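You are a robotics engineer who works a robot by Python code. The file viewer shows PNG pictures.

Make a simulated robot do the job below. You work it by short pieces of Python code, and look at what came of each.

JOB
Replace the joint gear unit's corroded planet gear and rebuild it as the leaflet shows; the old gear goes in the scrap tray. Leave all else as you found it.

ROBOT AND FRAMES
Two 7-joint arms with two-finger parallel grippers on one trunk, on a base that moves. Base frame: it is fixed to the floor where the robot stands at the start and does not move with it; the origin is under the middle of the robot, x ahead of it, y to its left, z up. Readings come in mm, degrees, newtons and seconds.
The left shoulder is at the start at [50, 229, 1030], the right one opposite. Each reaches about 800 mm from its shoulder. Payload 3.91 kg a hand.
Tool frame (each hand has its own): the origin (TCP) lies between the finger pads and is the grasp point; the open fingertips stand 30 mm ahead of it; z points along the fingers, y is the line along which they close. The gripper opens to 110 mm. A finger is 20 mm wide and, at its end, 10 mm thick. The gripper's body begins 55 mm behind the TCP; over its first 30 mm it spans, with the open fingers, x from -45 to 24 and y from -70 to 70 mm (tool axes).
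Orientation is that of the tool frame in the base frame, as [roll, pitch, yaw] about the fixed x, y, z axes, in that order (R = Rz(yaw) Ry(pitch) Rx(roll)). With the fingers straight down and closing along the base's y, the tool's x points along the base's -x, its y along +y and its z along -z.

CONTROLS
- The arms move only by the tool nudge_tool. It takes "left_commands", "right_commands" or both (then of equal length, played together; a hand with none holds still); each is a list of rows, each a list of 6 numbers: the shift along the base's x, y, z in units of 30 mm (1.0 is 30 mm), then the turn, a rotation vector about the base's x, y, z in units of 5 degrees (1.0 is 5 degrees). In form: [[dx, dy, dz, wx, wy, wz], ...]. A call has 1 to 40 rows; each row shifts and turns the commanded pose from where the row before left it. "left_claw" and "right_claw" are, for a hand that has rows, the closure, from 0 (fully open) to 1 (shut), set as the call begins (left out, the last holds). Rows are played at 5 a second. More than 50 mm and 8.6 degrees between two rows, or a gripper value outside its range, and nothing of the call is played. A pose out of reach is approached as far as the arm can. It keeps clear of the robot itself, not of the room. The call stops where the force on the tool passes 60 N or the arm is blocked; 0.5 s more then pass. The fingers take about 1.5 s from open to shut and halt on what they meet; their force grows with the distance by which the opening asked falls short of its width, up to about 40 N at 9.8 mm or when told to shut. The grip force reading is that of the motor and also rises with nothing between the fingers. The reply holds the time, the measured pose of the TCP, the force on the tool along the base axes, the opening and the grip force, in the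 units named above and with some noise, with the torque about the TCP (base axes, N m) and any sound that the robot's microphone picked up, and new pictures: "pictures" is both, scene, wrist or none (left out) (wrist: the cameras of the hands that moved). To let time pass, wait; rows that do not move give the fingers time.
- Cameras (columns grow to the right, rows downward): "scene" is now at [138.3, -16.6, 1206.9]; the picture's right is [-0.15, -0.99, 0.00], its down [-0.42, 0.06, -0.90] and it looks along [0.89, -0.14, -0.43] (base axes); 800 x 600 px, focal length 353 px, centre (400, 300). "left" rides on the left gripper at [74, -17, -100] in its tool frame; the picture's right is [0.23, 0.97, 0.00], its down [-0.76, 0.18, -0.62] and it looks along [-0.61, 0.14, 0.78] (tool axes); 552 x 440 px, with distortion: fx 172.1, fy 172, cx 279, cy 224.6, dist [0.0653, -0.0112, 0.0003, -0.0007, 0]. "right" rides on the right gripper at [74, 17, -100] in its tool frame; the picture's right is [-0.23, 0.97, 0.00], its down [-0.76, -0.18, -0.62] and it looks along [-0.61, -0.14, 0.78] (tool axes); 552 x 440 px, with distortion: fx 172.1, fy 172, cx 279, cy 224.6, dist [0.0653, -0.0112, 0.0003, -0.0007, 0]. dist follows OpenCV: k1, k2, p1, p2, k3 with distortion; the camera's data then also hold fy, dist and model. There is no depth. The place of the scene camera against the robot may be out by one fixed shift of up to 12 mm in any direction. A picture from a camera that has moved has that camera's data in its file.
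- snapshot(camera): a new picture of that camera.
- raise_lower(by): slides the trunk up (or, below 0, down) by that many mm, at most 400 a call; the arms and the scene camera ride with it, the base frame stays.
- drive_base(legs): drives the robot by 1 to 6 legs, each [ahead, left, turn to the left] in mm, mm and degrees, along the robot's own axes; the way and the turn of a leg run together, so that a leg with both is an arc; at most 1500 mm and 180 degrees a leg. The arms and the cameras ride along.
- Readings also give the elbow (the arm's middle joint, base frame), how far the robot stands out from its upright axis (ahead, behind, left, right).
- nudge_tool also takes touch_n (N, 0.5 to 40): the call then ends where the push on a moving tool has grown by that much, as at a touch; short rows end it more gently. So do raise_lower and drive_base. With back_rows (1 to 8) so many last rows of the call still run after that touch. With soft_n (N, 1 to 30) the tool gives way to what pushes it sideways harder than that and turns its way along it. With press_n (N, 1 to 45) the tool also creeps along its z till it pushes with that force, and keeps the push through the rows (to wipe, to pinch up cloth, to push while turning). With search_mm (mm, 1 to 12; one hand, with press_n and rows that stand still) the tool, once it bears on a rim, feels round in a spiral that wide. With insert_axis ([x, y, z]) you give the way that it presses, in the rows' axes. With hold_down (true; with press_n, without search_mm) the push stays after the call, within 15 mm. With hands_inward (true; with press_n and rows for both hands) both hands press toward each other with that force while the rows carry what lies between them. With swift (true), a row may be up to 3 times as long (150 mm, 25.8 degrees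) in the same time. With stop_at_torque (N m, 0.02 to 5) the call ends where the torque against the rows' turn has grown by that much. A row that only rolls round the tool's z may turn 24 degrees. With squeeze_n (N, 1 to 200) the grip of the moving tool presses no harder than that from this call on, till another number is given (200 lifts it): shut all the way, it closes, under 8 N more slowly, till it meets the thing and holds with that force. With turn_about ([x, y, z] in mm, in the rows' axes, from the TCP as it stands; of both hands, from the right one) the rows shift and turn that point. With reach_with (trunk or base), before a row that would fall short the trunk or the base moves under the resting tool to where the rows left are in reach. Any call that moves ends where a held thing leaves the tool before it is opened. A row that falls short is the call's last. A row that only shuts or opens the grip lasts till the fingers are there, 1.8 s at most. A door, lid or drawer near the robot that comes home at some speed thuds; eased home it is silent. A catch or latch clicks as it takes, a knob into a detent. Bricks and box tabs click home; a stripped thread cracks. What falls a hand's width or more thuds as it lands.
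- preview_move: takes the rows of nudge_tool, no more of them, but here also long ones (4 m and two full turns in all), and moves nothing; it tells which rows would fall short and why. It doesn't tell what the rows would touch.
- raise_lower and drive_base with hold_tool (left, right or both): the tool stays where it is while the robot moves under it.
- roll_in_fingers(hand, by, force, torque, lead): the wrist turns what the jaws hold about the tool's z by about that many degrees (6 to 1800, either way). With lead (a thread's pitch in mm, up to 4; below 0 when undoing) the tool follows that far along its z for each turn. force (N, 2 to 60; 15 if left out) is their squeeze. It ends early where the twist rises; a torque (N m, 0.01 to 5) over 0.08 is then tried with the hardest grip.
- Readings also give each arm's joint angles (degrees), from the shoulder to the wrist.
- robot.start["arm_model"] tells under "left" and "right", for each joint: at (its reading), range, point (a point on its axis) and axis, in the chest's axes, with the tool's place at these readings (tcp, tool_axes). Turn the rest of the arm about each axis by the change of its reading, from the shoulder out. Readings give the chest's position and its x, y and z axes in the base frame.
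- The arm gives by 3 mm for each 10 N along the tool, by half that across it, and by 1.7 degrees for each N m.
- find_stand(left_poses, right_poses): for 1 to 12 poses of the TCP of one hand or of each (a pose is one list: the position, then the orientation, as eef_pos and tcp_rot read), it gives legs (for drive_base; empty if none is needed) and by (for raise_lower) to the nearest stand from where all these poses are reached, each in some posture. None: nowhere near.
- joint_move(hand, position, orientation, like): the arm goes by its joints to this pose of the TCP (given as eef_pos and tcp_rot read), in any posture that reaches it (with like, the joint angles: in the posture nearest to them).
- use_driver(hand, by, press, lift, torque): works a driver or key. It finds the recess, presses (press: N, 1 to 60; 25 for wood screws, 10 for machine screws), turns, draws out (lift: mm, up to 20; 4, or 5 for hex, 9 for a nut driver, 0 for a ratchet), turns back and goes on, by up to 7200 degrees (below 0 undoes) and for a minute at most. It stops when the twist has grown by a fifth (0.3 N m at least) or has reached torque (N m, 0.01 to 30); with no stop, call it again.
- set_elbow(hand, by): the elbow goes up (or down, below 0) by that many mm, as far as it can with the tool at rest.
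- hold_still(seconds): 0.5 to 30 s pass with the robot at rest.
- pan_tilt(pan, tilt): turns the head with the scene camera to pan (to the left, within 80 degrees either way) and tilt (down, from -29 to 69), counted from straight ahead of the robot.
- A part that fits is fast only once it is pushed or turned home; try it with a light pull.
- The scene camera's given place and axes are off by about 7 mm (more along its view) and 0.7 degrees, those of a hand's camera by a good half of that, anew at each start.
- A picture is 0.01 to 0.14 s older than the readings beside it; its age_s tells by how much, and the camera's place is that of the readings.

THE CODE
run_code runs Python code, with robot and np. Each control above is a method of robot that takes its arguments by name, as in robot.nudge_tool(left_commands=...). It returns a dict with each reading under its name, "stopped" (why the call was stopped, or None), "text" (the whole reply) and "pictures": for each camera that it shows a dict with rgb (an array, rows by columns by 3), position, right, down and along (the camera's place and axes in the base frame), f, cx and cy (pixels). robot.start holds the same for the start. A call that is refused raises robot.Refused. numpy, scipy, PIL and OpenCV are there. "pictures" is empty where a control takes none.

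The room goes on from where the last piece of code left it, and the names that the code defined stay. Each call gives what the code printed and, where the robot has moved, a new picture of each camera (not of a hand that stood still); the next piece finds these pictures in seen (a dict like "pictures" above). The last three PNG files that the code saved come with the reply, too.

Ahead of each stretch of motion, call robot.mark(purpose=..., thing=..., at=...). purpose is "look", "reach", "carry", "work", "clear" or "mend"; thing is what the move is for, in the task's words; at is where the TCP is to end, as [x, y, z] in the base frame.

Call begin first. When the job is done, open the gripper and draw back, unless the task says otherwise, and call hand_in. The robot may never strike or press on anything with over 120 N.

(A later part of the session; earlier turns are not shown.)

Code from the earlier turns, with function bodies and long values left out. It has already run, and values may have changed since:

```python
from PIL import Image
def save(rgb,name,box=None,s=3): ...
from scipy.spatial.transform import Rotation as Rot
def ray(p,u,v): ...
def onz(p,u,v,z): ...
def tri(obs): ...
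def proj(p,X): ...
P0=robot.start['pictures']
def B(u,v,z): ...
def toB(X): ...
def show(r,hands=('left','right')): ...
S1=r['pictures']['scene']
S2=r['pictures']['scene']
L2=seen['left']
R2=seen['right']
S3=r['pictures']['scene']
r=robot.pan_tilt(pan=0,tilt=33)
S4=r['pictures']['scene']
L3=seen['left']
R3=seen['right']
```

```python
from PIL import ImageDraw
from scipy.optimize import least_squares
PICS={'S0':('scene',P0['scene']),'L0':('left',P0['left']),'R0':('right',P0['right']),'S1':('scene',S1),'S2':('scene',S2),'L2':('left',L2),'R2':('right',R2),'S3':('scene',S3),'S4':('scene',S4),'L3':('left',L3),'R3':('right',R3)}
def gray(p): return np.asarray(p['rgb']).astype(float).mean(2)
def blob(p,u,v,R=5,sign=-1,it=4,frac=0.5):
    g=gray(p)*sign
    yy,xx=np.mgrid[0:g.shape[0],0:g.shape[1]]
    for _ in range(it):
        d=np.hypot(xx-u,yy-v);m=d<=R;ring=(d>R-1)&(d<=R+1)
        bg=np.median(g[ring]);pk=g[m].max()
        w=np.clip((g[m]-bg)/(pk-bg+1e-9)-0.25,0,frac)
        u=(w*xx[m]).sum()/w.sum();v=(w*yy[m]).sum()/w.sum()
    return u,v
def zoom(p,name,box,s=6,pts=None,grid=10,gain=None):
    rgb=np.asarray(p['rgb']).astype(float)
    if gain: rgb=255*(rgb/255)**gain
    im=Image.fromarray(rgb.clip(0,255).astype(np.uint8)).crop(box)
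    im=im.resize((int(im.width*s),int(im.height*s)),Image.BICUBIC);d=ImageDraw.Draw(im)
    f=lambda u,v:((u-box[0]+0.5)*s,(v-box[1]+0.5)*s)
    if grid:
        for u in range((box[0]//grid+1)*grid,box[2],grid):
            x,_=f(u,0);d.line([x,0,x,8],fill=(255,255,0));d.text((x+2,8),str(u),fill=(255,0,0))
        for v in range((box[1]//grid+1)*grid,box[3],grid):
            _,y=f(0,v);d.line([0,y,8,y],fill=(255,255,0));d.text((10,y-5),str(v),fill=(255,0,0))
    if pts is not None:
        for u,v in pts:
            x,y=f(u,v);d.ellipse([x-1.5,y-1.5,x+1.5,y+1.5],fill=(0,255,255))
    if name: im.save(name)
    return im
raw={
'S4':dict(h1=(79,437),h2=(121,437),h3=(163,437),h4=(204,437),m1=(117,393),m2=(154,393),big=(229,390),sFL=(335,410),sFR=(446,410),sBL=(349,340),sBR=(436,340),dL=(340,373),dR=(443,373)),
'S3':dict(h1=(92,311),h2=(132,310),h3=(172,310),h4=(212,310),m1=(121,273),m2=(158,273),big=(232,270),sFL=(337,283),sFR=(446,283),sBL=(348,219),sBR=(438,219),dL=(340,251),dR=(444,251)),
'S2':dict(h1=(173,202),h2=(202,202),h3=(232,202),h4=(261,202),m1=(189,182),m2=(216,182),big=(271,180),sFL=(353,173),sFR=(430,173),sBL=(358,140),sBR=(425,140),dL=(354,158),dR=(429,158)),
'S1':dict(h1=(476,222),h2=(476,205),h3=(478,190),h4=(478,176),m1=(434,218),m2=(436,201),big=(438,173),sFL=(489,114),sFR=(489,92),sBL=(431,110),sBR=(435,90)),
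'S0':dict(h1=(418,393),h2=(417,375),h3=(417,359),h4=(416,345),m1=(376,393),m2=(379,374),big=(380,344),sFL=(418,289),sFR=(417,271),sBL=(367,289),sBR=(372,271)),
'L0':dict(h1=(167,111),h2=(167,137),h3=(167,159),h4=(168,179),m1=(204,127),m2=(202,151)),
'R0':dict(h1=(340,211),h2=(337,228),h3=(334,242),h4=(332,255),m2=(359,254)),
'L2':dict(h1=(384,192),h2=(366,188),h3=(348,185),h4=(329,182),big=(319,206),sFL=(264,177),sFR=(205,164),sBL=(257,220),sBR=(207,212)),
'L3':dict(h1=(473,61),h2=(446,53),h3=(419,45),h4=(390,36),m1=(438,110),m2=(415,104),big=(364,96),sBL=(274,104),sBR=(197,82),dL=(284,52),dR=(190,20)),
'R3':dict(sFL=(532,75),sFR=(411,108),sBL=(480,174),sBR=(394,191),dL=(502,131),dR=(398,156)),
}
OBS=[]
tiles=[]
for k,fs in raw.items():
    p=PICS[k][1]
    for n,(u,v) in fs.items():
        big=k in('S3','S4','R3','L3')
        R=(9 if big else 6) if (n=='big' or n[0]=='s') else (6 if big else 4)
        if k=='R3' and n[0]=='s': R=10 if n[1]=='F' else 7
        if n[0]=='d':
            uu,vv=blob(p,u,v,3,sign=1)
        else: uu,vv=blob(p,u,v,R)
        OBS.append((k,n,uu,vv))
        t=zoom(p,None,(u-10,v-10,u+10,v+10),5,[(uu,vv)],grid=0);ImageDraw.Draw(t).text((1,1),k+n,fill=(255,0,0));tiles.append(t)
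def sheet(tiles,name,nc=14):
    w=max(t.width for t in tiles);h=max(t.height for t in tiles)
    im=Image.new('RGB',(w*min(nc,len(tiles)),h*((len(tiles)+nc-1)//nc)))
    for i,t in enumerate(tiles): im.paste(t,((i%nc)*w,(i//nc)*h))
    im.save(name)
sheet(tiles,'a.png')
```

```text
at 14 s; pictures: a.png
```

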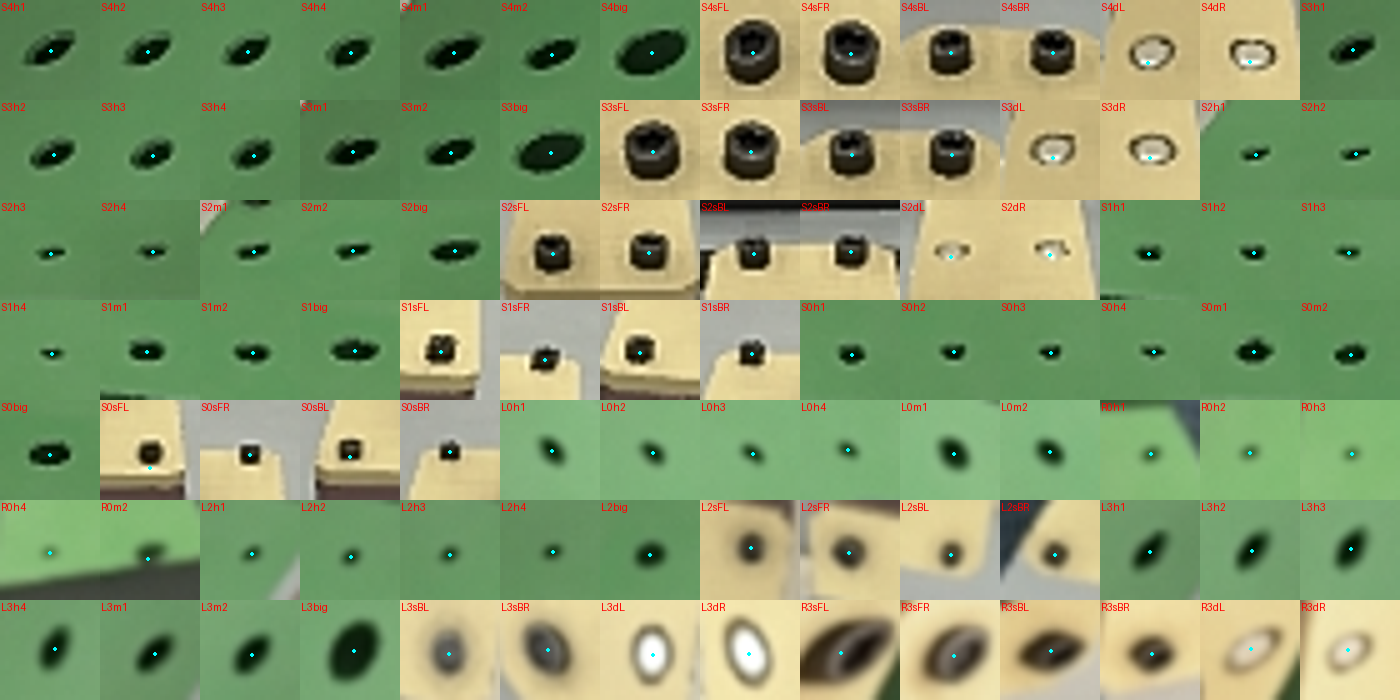

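```python
bad={('S0','sFL'),('S0','sBL'),('R0','m2'),('R3','sFL')}
OBS=[o for o in OBS if (o[0],o[1]) not in bad and not (o[1][0]=='d' and o[0][0]=='S')]
OBS+=[('S4','dL',339.9,373.1),('S4','dR',443.0,373.4),('S3','dL',340.0,250.0),('S3','dR',444.0,250.0)]
CAL={c:np.zeros(6) for c in('scene','left','right')}
def corr(p,cam,c=None):
    c=CAL[cam] if c is None else c
    M=np.array([p['right'],p['down'],p['along']],float).T
    u_,_,vt=np.linalg.svd(M);M=u_@vt
    q=dict(p);q['position']=np.array(p['position'],float)+M@c[:3]
    M2=M@Rot.from_rotvec(np.radians(c[3:6])).as_matrix()
    q['right'],q['down'],q['along']=M2.T
    return q
def BA(obs,extra=None,verbose=True,sig=0.3):
    names=sorted({o[1] for o in obs if sum(1 for q in obs if q[1]==o[1])>1})
    obs=[o for o in obs if o[1] in names]
    X0=[tri([(corr(PICS[k][1],PICS[k][0]),u,v) for k,m,u,v in obs if m==n])[0] for n in names]
    keys=sorted({o[0] for o in obs})
    byk={k:(np.array([names.index(o[1]) for o in obs if o[0]==k]),np.array([o[2:4] for o in obs if o[0]==k])) for k in keys}
    def res(x):
        cal=dict(scene=x[0:6],left=x[6:12],right=x[12:18]);X=x[18:].reshape(-1,3);out=[]
        for k in keys:
            cam,p=PICS[k];i,uv=byk[k]
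            out.append(((proj(corr(p,cam,cal[cam]),X[i])-uv)/sig).ravel())
        out.append(cal['scene']/np.array([5,5,7,.5,.5,.5]))
        out.append(cal['left']/np.array([2.5,2.5,3.5,.3,.3,.3]));out.append(cal['right']/np.array([2.5,2.5,3.5,.3,.3,.3]))
        if extra: out.append(np.array(extra(dict(zip(names,X)),cal)))
        return np.concatenate(out)
    x0=np.concatenate([CAL['scene'],CAL['left'],CAL['right'],np.ravel(X0)])
    s=least_squares(res,x0,loss='soft_l1',f_scale=2)
    sd=np.sqrt(np.diag(np.linalg.inv(s.jac.T@s.jac)))
    for i,c in enumerate(('scene','left','right')):
        CAL[c]=s.x[6*i:6*i+6]
        if verbose: print(c,CAL[c],'sd',sd[6*i:6*i+6])
    X=dict(zip(names,s.x[18:].reshape(-1,3)))
    if verbose:
        for i,n in enumerate(names): print(n,X[n],'bench',toB(X[n]),'sd',sd[18+3*i:21+3*i])
        for k in keys:
            cam,p=PICS[k];i,uv=byk[k];e=proj(corr(p,cam),s.x[18:].reshape(-1,3)[i])-uv
            print(k,'mean',e.mean(0),'rms',np.sqrt((e**2).mean()).round(2))
    return X
PT=BA(OBS)
```

```text
scene [ 6.98  2.69  0.62 -0.03 -0.6  -0.34] sd [0.57 0.72 0.39 0.05 0.06 0.03]
left [-9.21  0.58  8.    0.75  1.09  0.11] sd [0.84 1.09 0.85 0.18 0.11 0.09]
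right [-7.11 -3.24  3.51 -0.27  1.08 -0.6 ] sd [1.4  1.57 1.31 0.2  0.24 0.21]
big [626.45 -59.39 891.02] bench [179.24 131.07 891.02] sd [0.31 0.33 0.99]
dL [751.54 -93.1  929.33] bench [308.3  119.83 929.33] sd [0.32 0.37 0.99]
dR [ 855.32 -108.92  928.04] bench [413.25 122.44 928.04] sd [0.47 0.4  1.02]
h1 [ 497.61 -100.23  892.9 ] bench [ 59.56  68.27 892.9 ] sd [0.34 0.34 0.93]
h2 [ 537.07 -106.44  892.3 ] bench [ 99.5   69.08 892.3 ] sd [0.32 0.34 0.94]
h3 [ 576.52 -112.51  891.63] bench [139.4   70.03 891.63] sd [0.3  0.33 0.96]
h4 [ 616.3  -118.77  891.21] bench [179.66  70.83 891.21] sd [0.3  0.33 0.97]
m1 [506.88 -45.87 892.76] bench [ 59.16 123.42 892.76] sd [0.35 0.36 0.95]
m2 [546.36 -52.01 892.12] bench [ 99.1  124.3  892.12] sd [0.33 0.36 0.97]
sBL [762.36 -45.39 932.56] bench [310.59 168.69 932.56] sd [0.29 0.44 1.  ]
sBR [859.74 -60.6  931.85] bench [409.13 170.8  931.85] sd [0.41 0.52 1.06]
sFL [ 746.11 -142.53  932.62] bench [311.63  70.21 932.62] sd [0.31 0.54 1.04]
sFR [ 844.83 -157.86  931.46] bench [411.51  72.42 931.46] sd [0.41 0.52 1.07]
L0 mean [0.93 1.12] rms 1.09
L2 mean [-0.95 -0.38] rms 0.9
L3 mean [ 0.02 -0.11] rms 0.41
R0 mean [0.44 0.16] rms 0.43
R3 mean [-0.27 -0.23] rms 0.57
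S0 mean [0.63 0.66] rms 0.87
S1 mean [0.17 0.05] rms 0.77
S2 mean [-0.12 -0.23] rms 0.36
S3 mean [-0.23  0.12] rms 0.38
S4 mean [-0.13 -0.26] rms 0.39
at 14 s; pictures: none, as the robot has not moved
```

```python
STAND={'S0':0,'L0':0,'R0':0,'S1':0,'S2':2,'L2':2,'R2':2}
HEAD={0:-0.1,2:79.2,3:79.8}
def BAtest(obs,shift=None,base=False,foc=False):
    names=sorted({o[1] for o in obs}); X0=[PT[n] for n in names]
    keys=sorted({o[0] for o in obs})
    byk={k:(np.array([names.index(o[1]) for o in obs if o[0]==k]),np.array([o[2:4] for o in obs if o[0]==k])) for k in keys}
    def res(x,per=False):
        cal=dict(scene=x[0:6],left=x[6:12],right=x[12:18]);sh=x[18:21];bs={0:x[21:24],2:x[24:27],3:np.zeros(3)};fo=dict(scene=x[27],left=x[28],right=x[29]);X=x[30:].reshape(-1,3);out=[]
        for k in keys:
            cam,p=PICS[k];i,uv=byk[k];q=corr(p,cam,cal[cam]);st=STAND.get(k,3)
            if cam=='scene':
                q['position']=q['position']+(Rot.from_euler('z',HEAD[st],degrees=True).apply(sh) if shift=='robot' else sh)
            q['f']=q['f']*(1+fo[cam]/100)
            if 'fy' in q: q['fy']=q['fy']*(1+fo[cam]/100)
            Xi=Rot.from_euler('z',bs[st][2],degrees=True).apply(X[i]-[700,-100,0])+[700+bs[st][0],-100+bs[st][1],0]
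            out.append(((proj(q,Xi)-uv)/0.3).ravel())
        if per: return {k:round(float(np.sqrt((o**2).mean())*0.3),2) for k,o in zip(keys,out)}
        out.append(cal['scene']/np.array([5,5,7,.5,.5,.5]))
        out.append(cal['left']/np.array([2.5,2.5,3.5,.3,.3,.3]));out.append(cal['right']/np.array([2.5,2.5,3.5,.3,.3,.3]))
        out.append(sh/(6 if shift else 1e-3));out.append(x[21:27]/(np.array([10,10,1,10,10,1]) if base else 1e-3));out.append(x[27:30]/(1 if foc else 1e-3))
        return np.concatenate(out)
    s=least_squares(res,np.concatenate([np.zeros(30),np.ravel(X0)]),loss='soft_l1',f_scale=2,x_scale='jac')
    print(shift,base,foc,'cost',round(s.cost,1));print(' ',s.x[:6],s.x[6:12],s.x[12:18]);print(' ',s.x[18:21],s.x[21:27],s.x[27:30]);print(' ',res(s.x,True))
    X=dict(zip(names,s.x[30:].reshape(-1,3)));print('  ',toB(X['dL']),toB(X['dR']),toB(X['h1']),toB(X['h4']))
for a_ in [('robot',False,False),('world',False,False),(None,True,False),('robot',True,False),('robot',True,True)]: BAtest(OBS,*a_)
```

```text
robot False False cost 256.1
  [36.02  4.37  2.36  0.04 -0.75 -0.22] [-9.52  3.11  3.93  0.45  1.15  0.39] [-6.43 -1.03  2.   -0.28  1.43 -0.25]
  [ 1.31 29.13  7.  ] [ 0.  0. -0. -0.  0.  0.] [-0.  0. -0.]
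  {'L0': 1.09, 'L2': 0.72, 'L3': 0.42, 'R0': 0.42, 'R3': 0.51, 'S0': 0.64, 'S1': 0.69, 'S2': 0.3, 'S3': 0.4, 'S4': 0.28}
   [307.38 120.82 935.36] [411.88 123.15 933.89] [ 58.43  70.07 898.84] [178.62  72.41 896.99]
world False False cost 28.3
  [ 5.53  2.71 -0.71  0.44 -0.29 -0.35] [ 2.   -0.18  2.02  0.29 -0.06  0.25] [  0.76  -2.06 -10.11   0.46  -0.24  -0.03]
  [-7.87  1.29 -1.19] [-0. -0. -0. -0.  0.  0.] [-0.  0.  0.]
  {'L0': 0.13, 'L2': 0.11, 'L3': 0.17, 'R0': 0.18, 'R3': 0.24, 'S0': 0.11, 'S1': 0.15, 'S2': 0.13, 'S3': 0.15, 'S4': 0.09}
   [301.66 116.47 935.38] [405.74 117.69 934.7 ] [ 54.19  69.21 895.24] [174.17  70.19 895.09]
None True False cost 234.8
  [13.58  2.19  0.01 -0.08 -0.85 -0.48] [-13.9   -2.13   5.09   0.9    1.34  -0.18] [-12.89  -3.01   5.24  -0.17   1.69  -0.7 ]
  [-0. -0.  0.] [-12.26   0.98  -0.79  -1.83  -1.45   0.13] [-0.  0.  0.]
  {'L0': 1.14, 'L2': 0.74, 'L3': 0.31, 'R0': 0.72, 'R3': 0.49, 'S0': 0.41, 'S1': 0.42, 'S2': 0.43, 'S3': 0.35, 'S4': 0.38}
   [314.11 116.69 932.13] [418.22 119.87 930.74] [ 68.47  63.77 896.87] [186.98  67.22 894.83]
robot True False cost 207.6
  [31.71  3.09  1.01 -0.02 -1.04 -0.43] [-2.92  1.84  1.68  0.58  1.51  0.06] [-0.69 -2.32  0.56 -0.18  2.12 -0.42]
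  [ 1.49 29.97  6.94] [-2.41 12.58 -0.65 -2.24 -2.48 -0.03] [-0.  0. -0.]
  {'L0': 1.06, 'L2': 0.65, 'L3': 0.36, 'R0': 0.68, 'R3': 0.42, 'S0': 0.34, 'S1': 0.43, 'S2': 0.38, 'S3': 0.34, 'S4': 0.3}
   [301.51 116.67 940.08] [404.85 119.84 938.34] [ 56.82  64.39 904.79] [174.93  67.8  902.64]
robot True True cost 174.7
  [13.04  0.49  9.92 -0.35 -0.99 -0.51] [-2.54  1.07 -0.09  0.27  1.5  -0.05] [-0.34 -1.75  1.32 -0.22  2.   -0.52]
  [ 2.17 11.91  5.18] [ 1.22 10.52 -0.69 -2.87 -1.63 -0.04] [-2.39  1.38  0.18]
  {'L0': 0.83, 'L2': 0.65, 'L3': 0.42, 'R0': 0.66, 'R3': 0.44, 'S0': 0.21, 'S1': 0.41, 'S2': 0.35, 'S3': 0.29, 'S4': 0.31}
   [301.22 118.11 938.17] [404.77 121.32 936.57] [ 55.85  65.93 902.13] [174.25  69.48 900.03]
at 14 s; pictures: none, as the robot has not moved
```

```python
CAL={'scene':np.array([5.53,2.71,-.71,.44,-.29,-.35,0]),'left':np.array([2,-.18,2,.29,-.06,.25,0]),'right':np.array([.76,-2,-8,.46,-.24,0,0.])};SH=np.array([-7.87,1.29,-1.19])
def corr(p,cam,c=None,sh=None):
    c=CAL[cam] if c is None else c
    M=np.array([p['right'],p['down'],p['along']],float).T
    u_,_,vt=np.linalg.svd(M);M=u_@vt
    q=dict(p);q['position']=np.array(p['position'],float)+M@c[:3]
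    if cam=='scene': q['position']=q['position']+(SH if sh is None else sh)
    M2=M@Rot.from_rotvec(np.radians(c[3:6])).as_matrix()
    q['right'],q['down'],q['along']=M2.T
    q['f']=p['f']*(1+c[6]/100)
    if 'fy' in p: q['fy']=p['fy']*(1+c[6]/100)
    return q
def C(k): return corr(PICS[k][1],PICS[k][0])
def BA(obs,extra=None,verbose=True,sig=0.2,foc=1e-3):
    global SH
    names=sorted({o[1] for o in obs if sum(1 for q in obs if q[1]==o[1])>1})
    obs=[o for o in obs if o[1] in names]
    X0=[tri([(C(k),u,v) for k,m,u,v in obs if m==n])[0] for n in names]
    keys=sorted({o[0] for o in obs})
    byk={k:(np.array([names.index(o[1]) for o in obs if o[0]==k]),np.array([o[2:4] for o in obs if o[0]==k])) for k in keys}
    def res(x):
        cal=dict(scene=x[0:7],left=x[7:14],right=x[14:21]);sh=x[21:24];X=x[24:].reshape(-1,3);out=[]
        for k in keys:
            cam,p=PICS[k];i,uv=byk[k]
            out.append(((proj(corr(p,cam,cal[cam],sh),X[i])-uv)/sig).ravel())
        out.append(cal['scene']/np.array([5,5,7,.5,.5,.5,foc]));out.append(sh/6)
        out.append(cal['left']/np.array([2.5,2.5,4,.3,.3,.3,foc]));out.append(cal['right']/np.array([2.5,2.5,4,.3,.3,.3,foc]))
        if extra: out.append(np.array(extra(dict(zip(names,X)),cal)))
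        return np.concatenate(out)
    x0=np.concatenate([CAL['scene'],CAL['left'],CAL['right'],SH,np.ravel(X0)])
    s=least_squares(res,x0,loss='soft_l1',f_scale=2,x_scale='jac')
    sd=np.sqrt(np.diag(np.linalg.inv(s.jac.T@s.jac)))
    SH=s.x[21:24]
    for i,c in enumerate(('scene','left','right')):
        CAL[c]=s.x[7*i:7*i+7]
        if verbose: print(c,CAL[c],'sd',sd[7*i:7*i+7])
    X=dict(zip(names,s.x[24:].reshape(-1,3)))
    if verbose:
        print('SH',SH,'cost',s.cost)
        for i,n in enumerate(names): print(n,'bench',toB(X[n]),'sd',sd[24+3*i:27+3*i])
        o=''
        for k in keys:
            cam,p=PICS[k];i,uv=byk[k];e=proj(corr(p,cam),s.x[24:].reshape(-1,3)[i])-uv
            o+=f'{k}:{np.sqrt((e**2).mean()):.2f} '
        print(o)
    return X
def lev(X,cal):
    z=lambda n:X[n][2]
    return [(z(n)-z('h1'))/0.1 for n in('h2','h3','h4','m1','m2','big')]+[(z('dL')-z('dR'))/0.15]+[(z(n)-z('sFL'))/0.3 for n in('sFR','sBL','sBR')]
PT=BA(OBS,lev,foc=0.5)
PT=BA(OBS,lev)
ang=np.arctan2(*(PT['h4']-PT['h1'])[[1,0]]);print(np.degrees(ang),np.degrees(np.arctan2(*(PT['dR']-PT['dL'])[[1,0]])),np.degrees(np.arctan2(*(PT['sFR']+PT['sBR']-PT['sFL']-PT['sBL'])[[1,0]])))
zoom(S4,'a.png',(295,325,495,495),7)
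zoom(R3,'b.png',(330,30,552,220),6)
```

```text
scene [ 5.23  2.57 -0.5   0.46 -0.26 -0.35 -0.08] sd [0.32 0.46 0.7  0.04 0.04 0.02 0.16]
left [ 2.44 -0.44  1.01  0.25 -0.12  0.24  0.42] sd [0.55 1.55 2.01 0.11 0.06 0.05 0.27]
right [  1.65  -1.81 -10.71   0.47  -0.38  -0.11   0.04] sd [0.75 1.69 2.1  0.17 0.14 0.15 0.46]
SH [-7.9   1.36 -1.53] cost 51.13740744660491
big bench [173.78 130.12 895.06] sd [0.23 0.29 2.4 ]
dL bench [301.52 116.39 935.25] sd [0.26 0.28 2.41]
dR bench [405.56 117.46 935.12] sd [0.29 0.29 2.41]
h1 bench [ 54.21  69.35 895.08] sd [0.25 0.3  2.4 ]
h2 bench [ 94.19  69.62 895.1 ] sd [0.24 0.29 2.4 ]
h3 bench [134.08  69.97 895.05] sd [0.24 0.29 2.4 ]
h4 bench [174.16  70.26 895.08] sd [0.23 0.29 2.4 ]
m1 bench [ 53.77 124.19 895.09] sd [0.25 0.29 2.4 ]
m2 bench [ 93.75 124.55 895.06] sd [0.25 0.29 2.4 ]
sBL bench [304.34 165.66 937.85] sd [0.22 0.27 2.41]
sBR bench [402.4  166.45 937.99] sd [0.26 0.27 2.41]
sFL bench [305.02  67.61 937.93] sd [0.24 0.3  2.41]
sFR bench [403.04  68.1  938.19] sd [0.28 0.31 2.41]
L0:0.11 L2:0.12 L3:0.18 R0:0.17 R3:0.25 S0:0.10 S1:0.14 S2:0.13 S3:0.14 S4:0.10 
scene [ 5.39  2.76 -0.78  0.45 -0.27 -0.36 -0.  ] sd [0.31 0.44 0.21 0.03 0.03 0.02 0.  ]
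left [ 2.58 -0.09  2.03  0.33 -0.13  0.23  0.  ] sd [0.54 1.54 1.92 0.1  0.06 0.05 0.  ]
right [  1.52  -1.73 -10.8    0.51  -0.4   -0.11   0.  ] sd [0.75 1.67 1.96 0.15 0.14 0.15 0.  ]
SH [-8.05  1.26 -1.34] cost 52.58978886716037
big bench [173.68 129.93 895.02] sd [0.21 0.27 2.41]
dL bench [301.43 116.35 935.1 ] sd [0.25 0.28 2.41]
dR bench [405.55 117.44 934.97] sd [0.29 0.29 2.41]
h1 bench [ 54.05  69.14 895.04] sd [0.21 0.28 2.41]
h2 bench [ 94.04  69.42 895.06] sd [0.21 0.27 2.41]
h3 bench [133.94  69.77 895.01] sd [0.21 0.27 2.41]
h4 bench [174.04  70.07 895.04] sd [0.21 0.27 2.41]
m1 bench [ 53.63 124.   895.06] sd [0.21 0.27 2.41]
m2 bench [ 93.61 124.35 895.03] sd [0.21 0.27 2.41]
sBL bench [304.28 165.59 937.75] sd [0.22 0.26 2.42]
sBR bench [402.4  166.4  937.89] sd [0.26 0.27 2.42]
sFL bench [304.95  67.48 937.84] sd [0.24 0.29 2.42]
sFR bench [403.04  67.98 938.09] sd [0.29 0.29 2.42]
L0:0.11 L2:0.12 L3:0.18 R0:0.18 R3:0.26 S0:0.11 S1:0.14 S2:0.12 S3:0.14 S4:0.10 
-9.657456397206493 -9.496909535270508 -9.71770389846186
at 14 s; pictures: a.png, b.png
```

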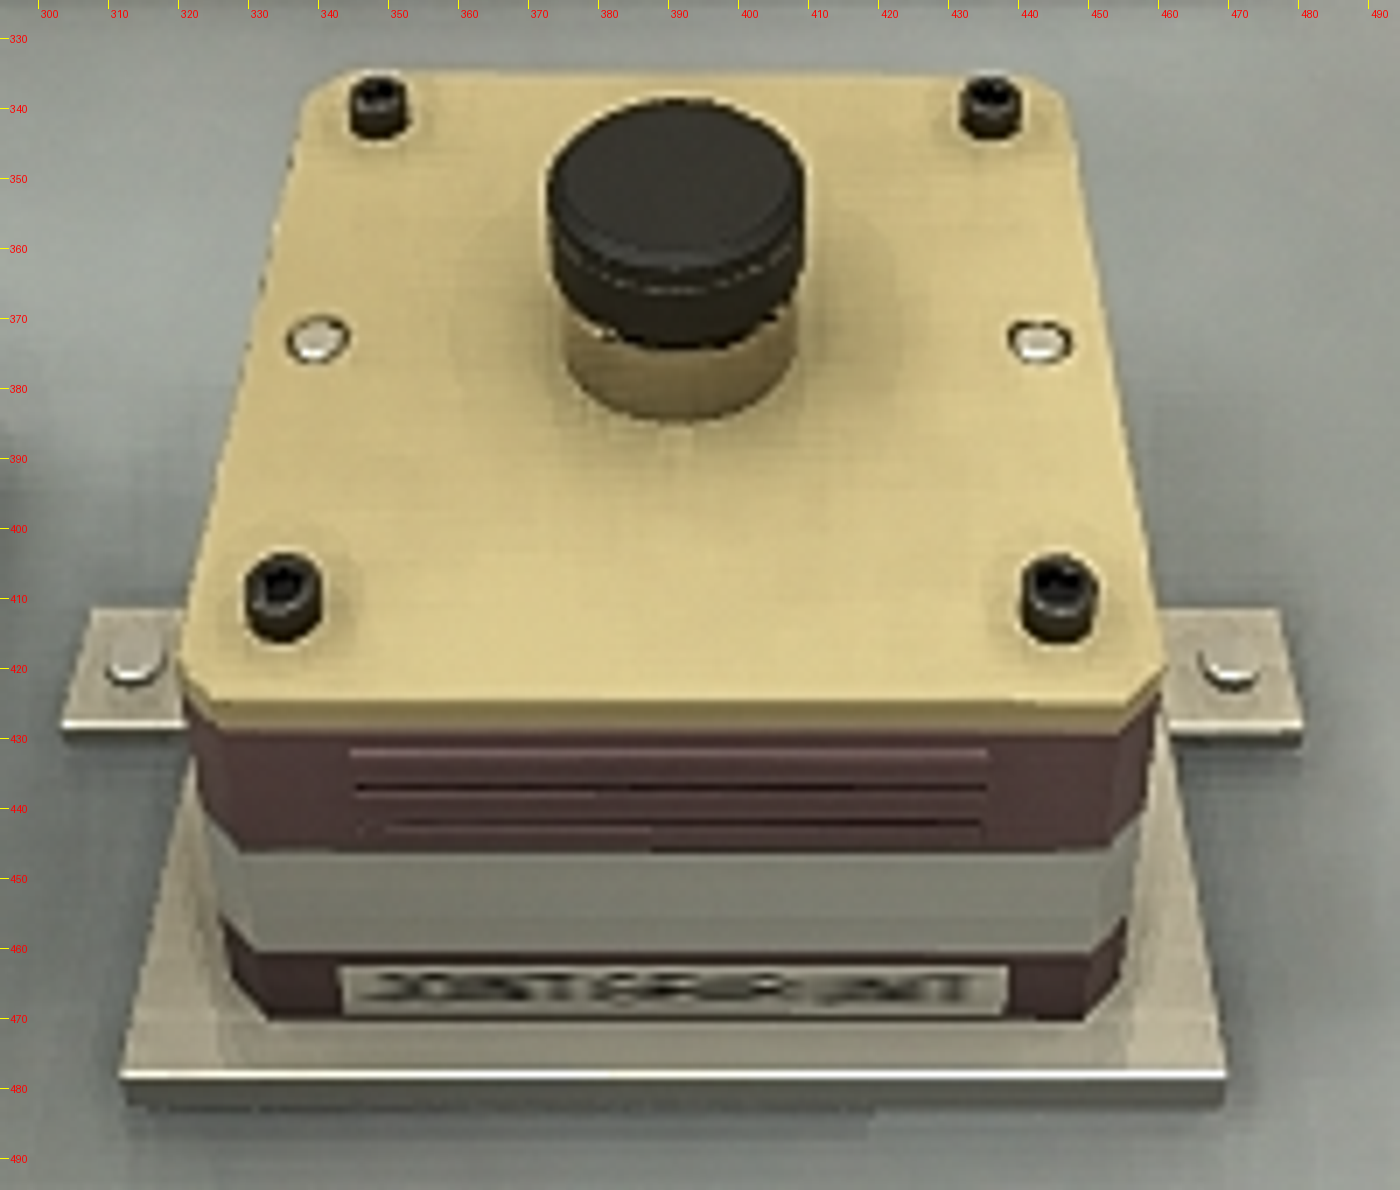

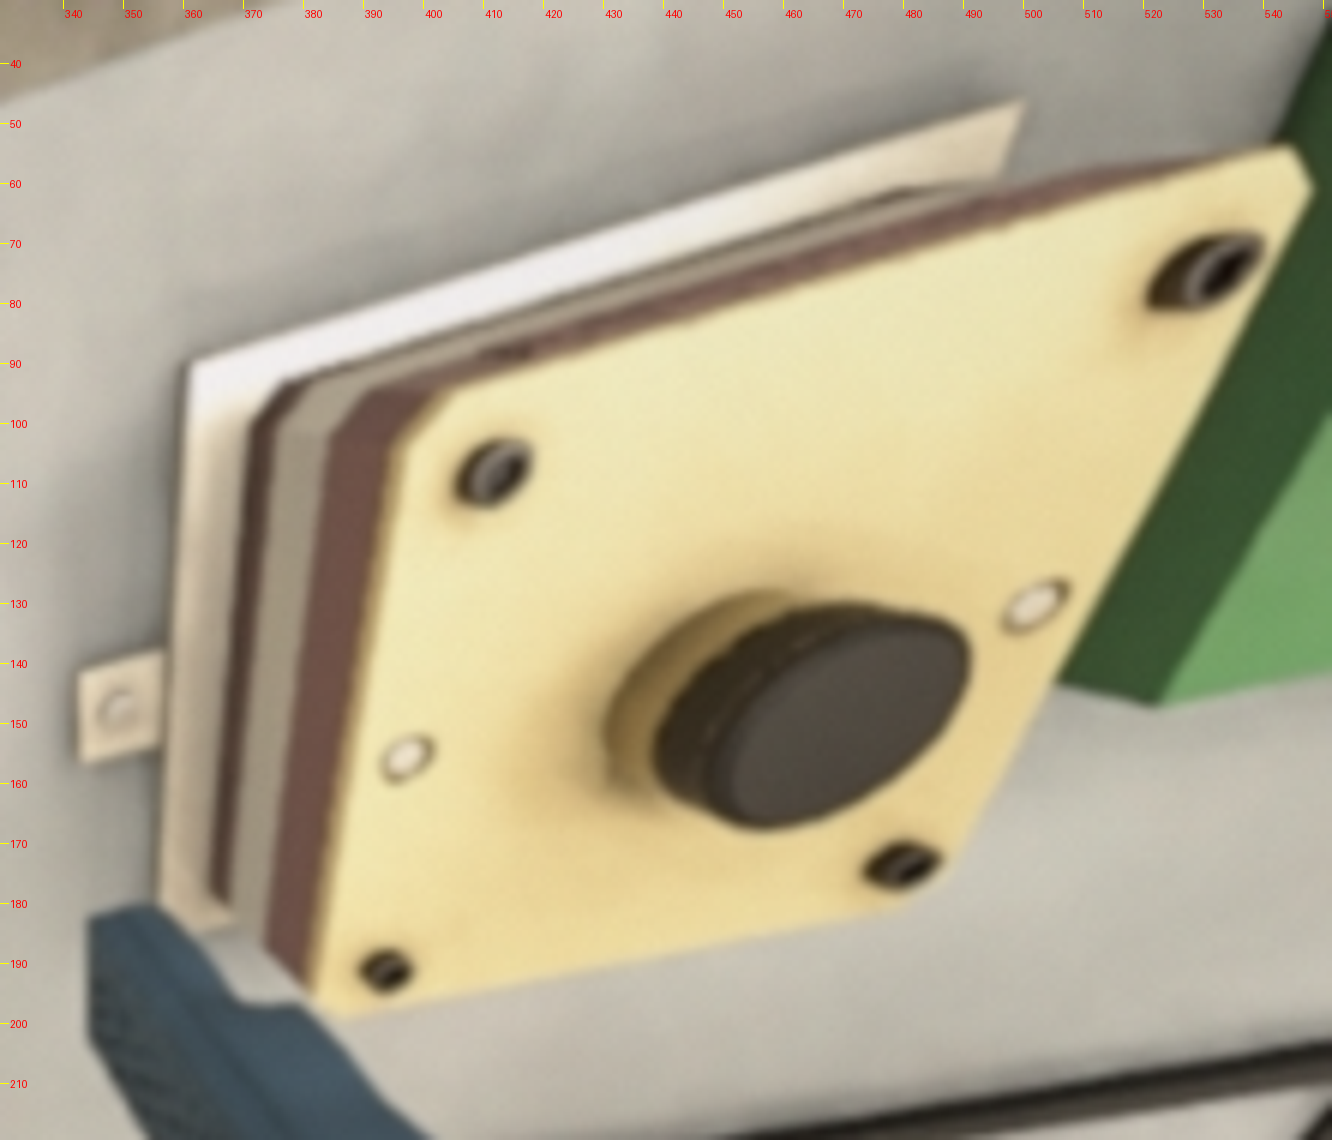

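```python
ctr=(PT['sFL']+PT['sFR']+PT['sBL']+PT['sBR'])/4
ANG=-9.66;a=np.radians(ANG);U=np.array([np.cos(a),np.sin(a),0]);V=np.array([-np.sin(a),np.cos(a),0]);Z=np.array([0,0,1.]);O=np.array([ctr[0],ctr[1],0.]);print(O)
def onv(p,u,v,vv):
    o,d=ray(p,u,v); return o+d*(vv-(o-O)@V)/(d@V)
c=C('S4')
print('cover top front edge',toB(onz(c,325,424.3,935.2)),toB(onz(c,455.5,425,935.2)),'back',toB(onz(c,343,334.6,935.2)),toB(onz(c,440,335,935.2)),'left',toB(onz(c,320,418.5,935.2)),toB(onz(c,461,419.5,935.2)))
for n,v in dict(top=424.6,coverbot=429,spacerbot=446,ringbot=460.5,basebot=470).items(): print(n,toB(onv(c,390,v,-60)))
print('plate',toB(onv(c,390,478,-70)),toB(onv(c,390,482.5,-70)))
print('boss front',toB(onz(c,391.5,384.7,935.2)))
print('knob',[toB(onv(c,391,v,vv))[2] for v,vv in [(338.5,17),(363,-17),(366,-18),(374.5,-18)]],toB(onv(c,372.5,352,0)),toB(onv(c,409.5,352,0)))
print('key',[toB(onz(c,*uv,867)) for uv in [(519.5,420),(603,432.5),(606,429),(598.5,408)]])
print('table edge',tri([(C('S0'),479,451),(C('L0'),121,34),(C('R0'),298,174),(C('S1'),530,281),(C('S2'),119,259)]))
zoom(L3,'a.png',(150,160,400,270),6);zoom(R3,'b.png',(150,160,400,270),6)
im=Image.new('RGB',(1500,1320));im.paste(Image.open('a.png'),(0,0));im.paste(Image.open('b.png'),(0,660));im.save('a.png')
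t=[zoom(S4,None,(225,75,285,195),6),zoom(S4,None,(360,75,420,195),6),zoom(S4,None,(540,205,610,325),6),zoom(S4,None,(690,205,790,325),6)]
im=Image.new('RGB',(1750,720));x=0
for q in t: im.paste(q,(x,0));x+=q.width
im.save('b.png')
```

```text
[ 795.68 -103.97    0.  ]
cover top front edge [-56.   -62.09 935.2 ] [ 56.27 -62.62 935.2 ] back [-57.39  62.34 935.2 ] [ 54.87  61.94 935.2 ] left [-61.46 -56.02 935.2 ] [ 61.84 -56.87 935.2 ]
top [ -0.15 -60.   932.25]
coverbot [ -0.23 -60.   926.33]
spacerbot [ -0.53 -60.   902.25]
ringbot [ -0.81 -60.   880.07]
basebot [ -1.   -60.   864.63]
plate [ -0.72 -70.   867.84] [ -0.82 -70.   860.32]
boss front [  0.31 -15.91 935.2 ]
knob [np.float64(965.9734939938792), np.float64(964.4058070983566), np.float64(961.6091970856546), np.float64(950.8233470460252)] [-18.09  -0.   962.94] [ 17.68   0.   963.02]
key [array([141.08,  -2.6 , 867.  ]), array([225.84, -18.67, 867.  ]), array([231.23, -14.24, 867.  ]), array([236.66,  14.29, 867.  ])]
table edge (array([ 421.72, -161.37,  857.19]), [0.9, 1.0, 3.4, 1.4, 0.8])
at 14 s; pictures: a.png, b.png
```

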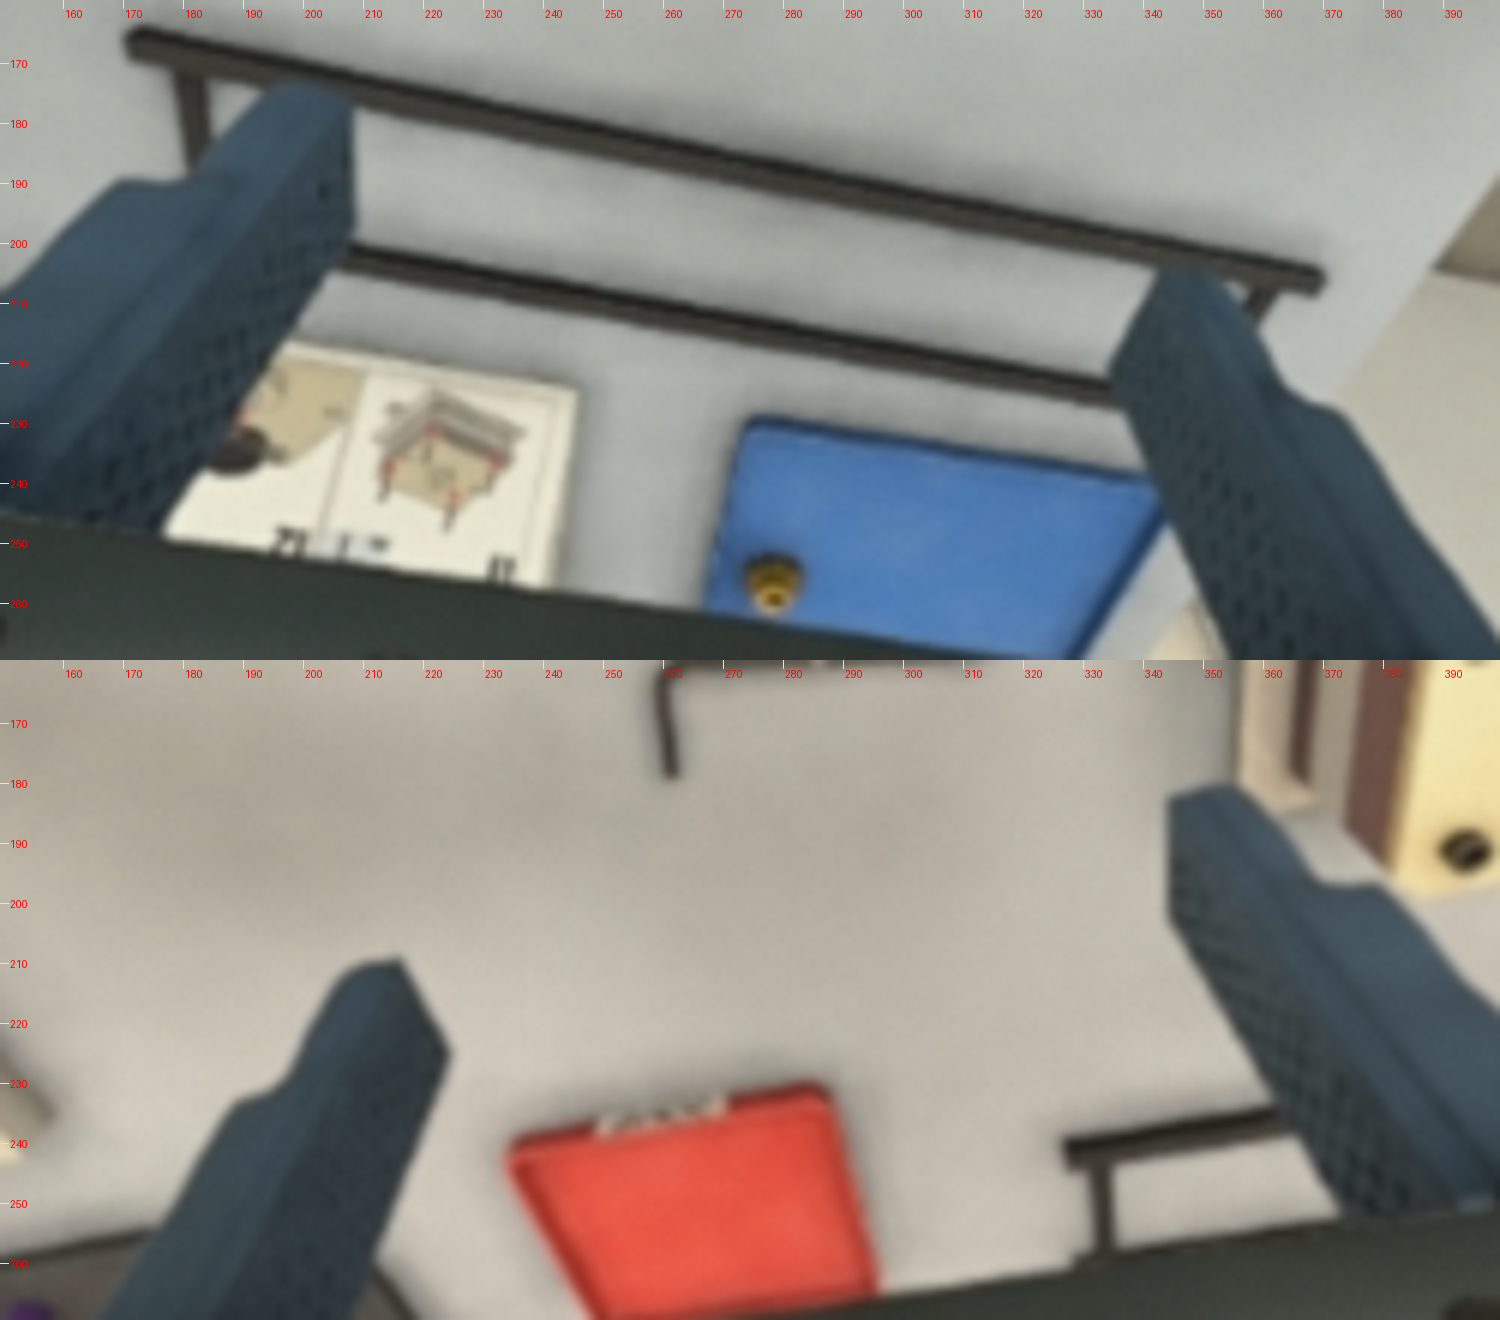

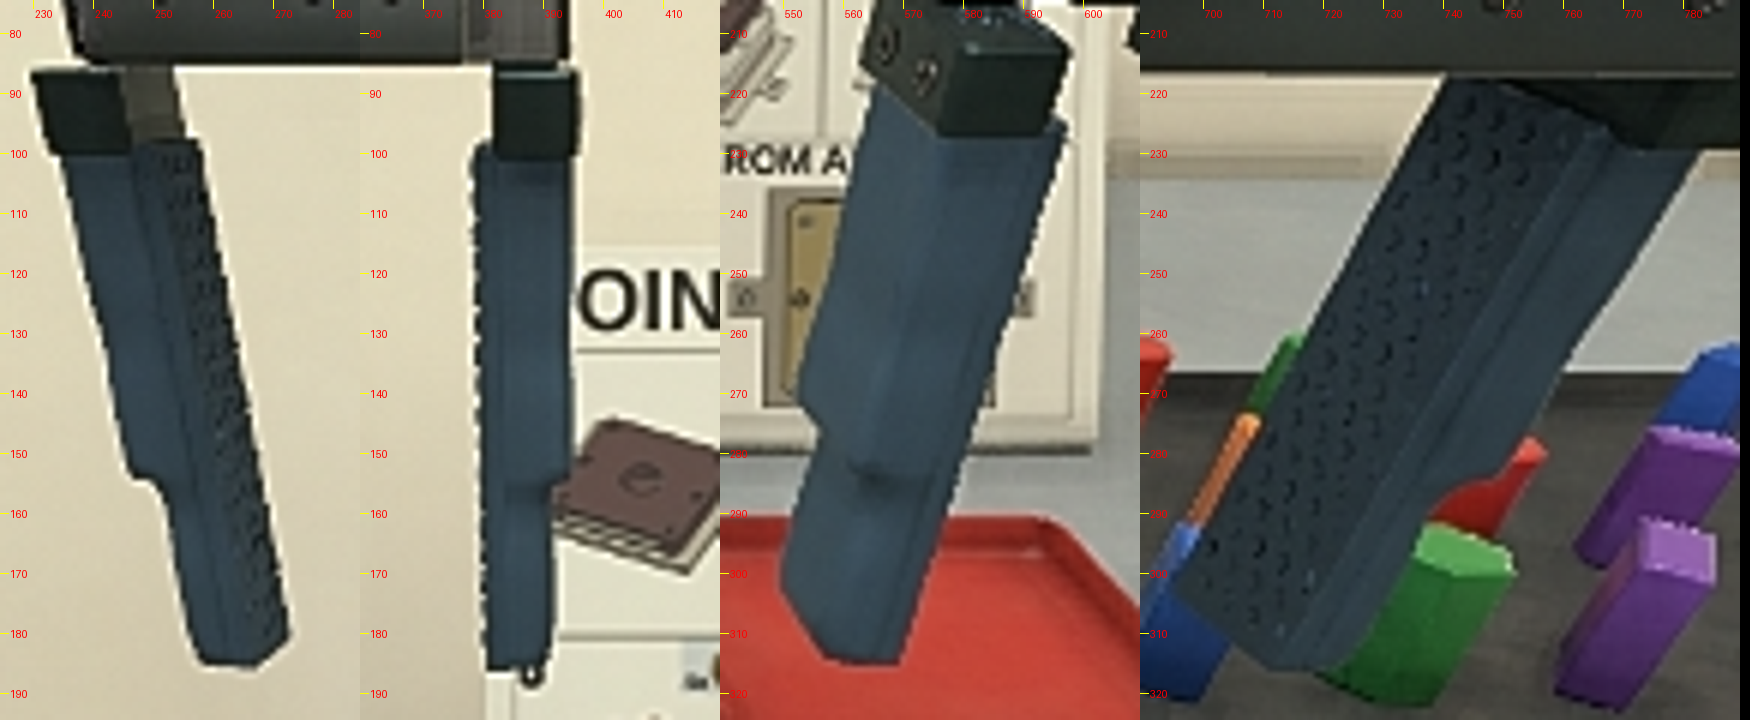

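```python
NOM={'left':(np.array([74,-17,-100.]),),'right':(np.array([74,17,-100.]),)}
def Rtool(rpy): return Rot.from_euler('xyz',rpy,degrees=True).as_matrix()
def camM(p):
    M=np.array([p['right'],p['down'],p['along']],float).T;u_,_,vt=np.linalg.svd(M);return u_@vt
# camera mount in the tool frame, from the arm model and pictures
MNT={}
for h,sg in(('left',-1),('right',1)):
    pos=np.array([74,17*sg,-100.])
    Ms=[]
    for pic,rpy in ((P0[h],robot.start[h+'_tcp_rot']),({'left':L3,'right':R3}[h],r[h+'_tcp_rot'])):
        Rt=Rtool(rpy);Ms.append(Rt.T@camM(pic))
    print(h,np.round(Ms[0].T*1000,1),np.round(Ms[1].T*1000,1))
    print(Rtool(robot.start[h+'_tcp_rot']).T@(P0[h]['position']-np.array(robot.start[h+'_eef_pos'])),Rtool(r[h+'_tcp_rot']).T@({'left':L3,'right':R3}[h]['position']-np.array(r[h+'_eef_pos'])))
    MNT[h]=(pos,Rot.from_matrix(Ms).mean().as_matrix())
def toolpose(p,h):
    pos,M=MNT[h];Rt=camM(p)@M.T;return np.array(p['position'])-Rt@pos,Rt
for h,k,uvs in(('left','L3',[(208,176),(208.5,198.5),(342.5,204),(334.5,221.5)]),('right','R3',[(216.3,209.3),(224.3,225),(344,182.5),(344,202)])):
    t,Rt=toolpose(PICS[k][1],h)
    F=np.array([[10,-55,30],[-10,-55,30],[10,55,30],[-10,55,30.]])
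    print(h,t,r[h+'_eef_pos'],proj(C(k),F@Rt.T+t)-np.array(uvs))
    print(' scene',proj(C('S4'),F@Rt.T+t))
```

```text
left [[ 228.1  973.6   -0.7]
 [-761.7  178.  -622.9]
 [-606.4  142.7  782.3]] [[ 227.8  973.7   -0.6]
 [-761.5  177.8 -623.3]
 [-606.8  142.4  782. ]]
[ 74.2 -19.1 -99.5] [ 73.24 -16.5  -99.6 ]
right [[-227.7  973.7    1.9]
 [-760.7 -176.6 -624.6]
 [-607.9 -143.7  780.9]] [[-227.2  973.8    0.4]
 [-761.2 -177.4 -623.8]
 [-607.5 -142.   781.5]]
[ 74.57  18.77 -99.74] [ 73.33  15.38 -99.2 ]
left [ 748.06    7.16 1125.72] [748.4, 6.3, 1126.1] [[ 0.06 -1.1 ]
 [ 0.31 -0.98]
 [-1.54 -1.24]
 [-3.17 -0.56]]
 scene [[380.81 187.32]
 [381.85 182.1 ]
 [269.02 186.8 ]
 [275.23 181.6 ]]
right [ 988.71 -158.74 1058.46] [987.1, -159.1, 1059.3] [[ 2.94 -2.52]
 [ 3.79 -1.71]
 [-3.84 -0.91]
 [-3.56 -0.18]]
 scene [[710.69 316.22]
 [693.19 302.49]
 [571.53 315.25]
 [561.96 301.6 ]]
at 14 s; pictures: none, as the robot has not moved
```

```python
def robframe(ps):
    x=np.cross(Z,np.array(ps['right']));x/=np.linalg.norm(x);return np.array([x,np.cross(Z,x),Z]).T
for ks,kl,kr,lt,rt in (('S1','L0','R0',[494.6,79.4,1127.0],[372.2,-187.0,1060.2]),('S2','L2','R2',[716.9,-190.0,1126.7],[954.3,-359.7,1058.6]),('S3','L3','R3',[748.5,5.8,1125.9],[986.9,-159.5,1059.2])):
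    ps=PICS[ks][1];M=robframe(ps);o=np.array(ps['position'])-SH*0
    print(ks,'camL',M.T@(toolpose(PICS[kl][1],'left')[0]-o),'readL',M.T@(lt-o),'camR',M.T@(toolpose(PICS[kr][1],'right')[0]-o),'readR',M.T@(rt-o))
for i in range(4):
    r=robot.hold_still(seconds=0.5)
    pl=robot.snapshot(camera='left')['pictures']['left'];pr=robot.snapshot(camera='right')['pictures']['right'];ps=robot.snapshot(camera='scene')['pictures']['scene']
    print(r['time'],r['left_eef_pos'],toolpose(pl,'left')[0],r['right_eef_pos'],toolpose(pr,'right')[0],ps['position'],np.array(blob(pl,364,96,9)),np.array(blob(pr,411,108,10)),r['left_wrist_force'],r['left_wrist_torque'],r['chest position'])
```

```text
S1 camL [372.86  77.35 -39.62] readL [373.09  79.44 -39.1 ] camR [ 250.17 -185.3  -106.12] readR [ 250.72 -186.97 -105.9 ]
S2 camL [373.75  78.78 -39.09] readL [373.25  79.31 -39.4 ] camR [ 251.39 -186.13 -106.77] readR [ 251.02 -185.67 -107.5 ]
S3 camL [373.81  78.93 -40.28] readL [372.55  78.26 -40.1 ] camR [ 252.7  -187.08 -107.54] readR [ 251.63 -185.44 -106.8 ]
14.5 [748.4, 6.2, 1126.0] [ 748.06    7.16 1125.72] [987.1, -159.1, 1059.3] [ 988.6  -158.74 1058.46] [ 762.7 -360.7 1192.3] [364.31  95.75] [411.31 108.63] [0.1, -0.4, -0.1] [0.01, 0.01, -0.01] [738.1, -494.3, 1029.9]
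15.0 [748.4, 6.2, 1126.0] [ 748.06    7.06 1125.72] [987.0, -159.1, 1059.3] [ 988.6  -158.73 1058.46] [ 762.7 -360.7 1192.3] [364.31  95.75] [411.26 108.65] [0.4, -0.6, 0.2] [0.02, 0.01, 0.04] [738.1, -494.3, 1029.9]
15.5 [748.4, 6.2, 1126.1] [ 748.06    7.07 1125.72] [987.0, -159.1, 1059.3] [ 988.6  -158.73 1058.46] [ 762.7 -360.7 1192.3] [364.32  95.76] [411.26 108.65] [0.4, -0.5, 0.4] [0.01, 0.0, 0.0] [738.1, -494.3, 1029.9]
16.0 [748.4, 6.2, 1126.0] [ 748.06    7.06 1125.72] [987.0, -159.1, 1059.3] [ 988.6  -158.73 1058.46] [ 762.7 -360.7 1192.3] [364.31  95.75] [411.25 108.64] [0.2, 0.0, -0.3] [-0.04, 0.03, -0.01] [738.1, -494.3, 1029.9]
at 16 s; pictures: scene
```

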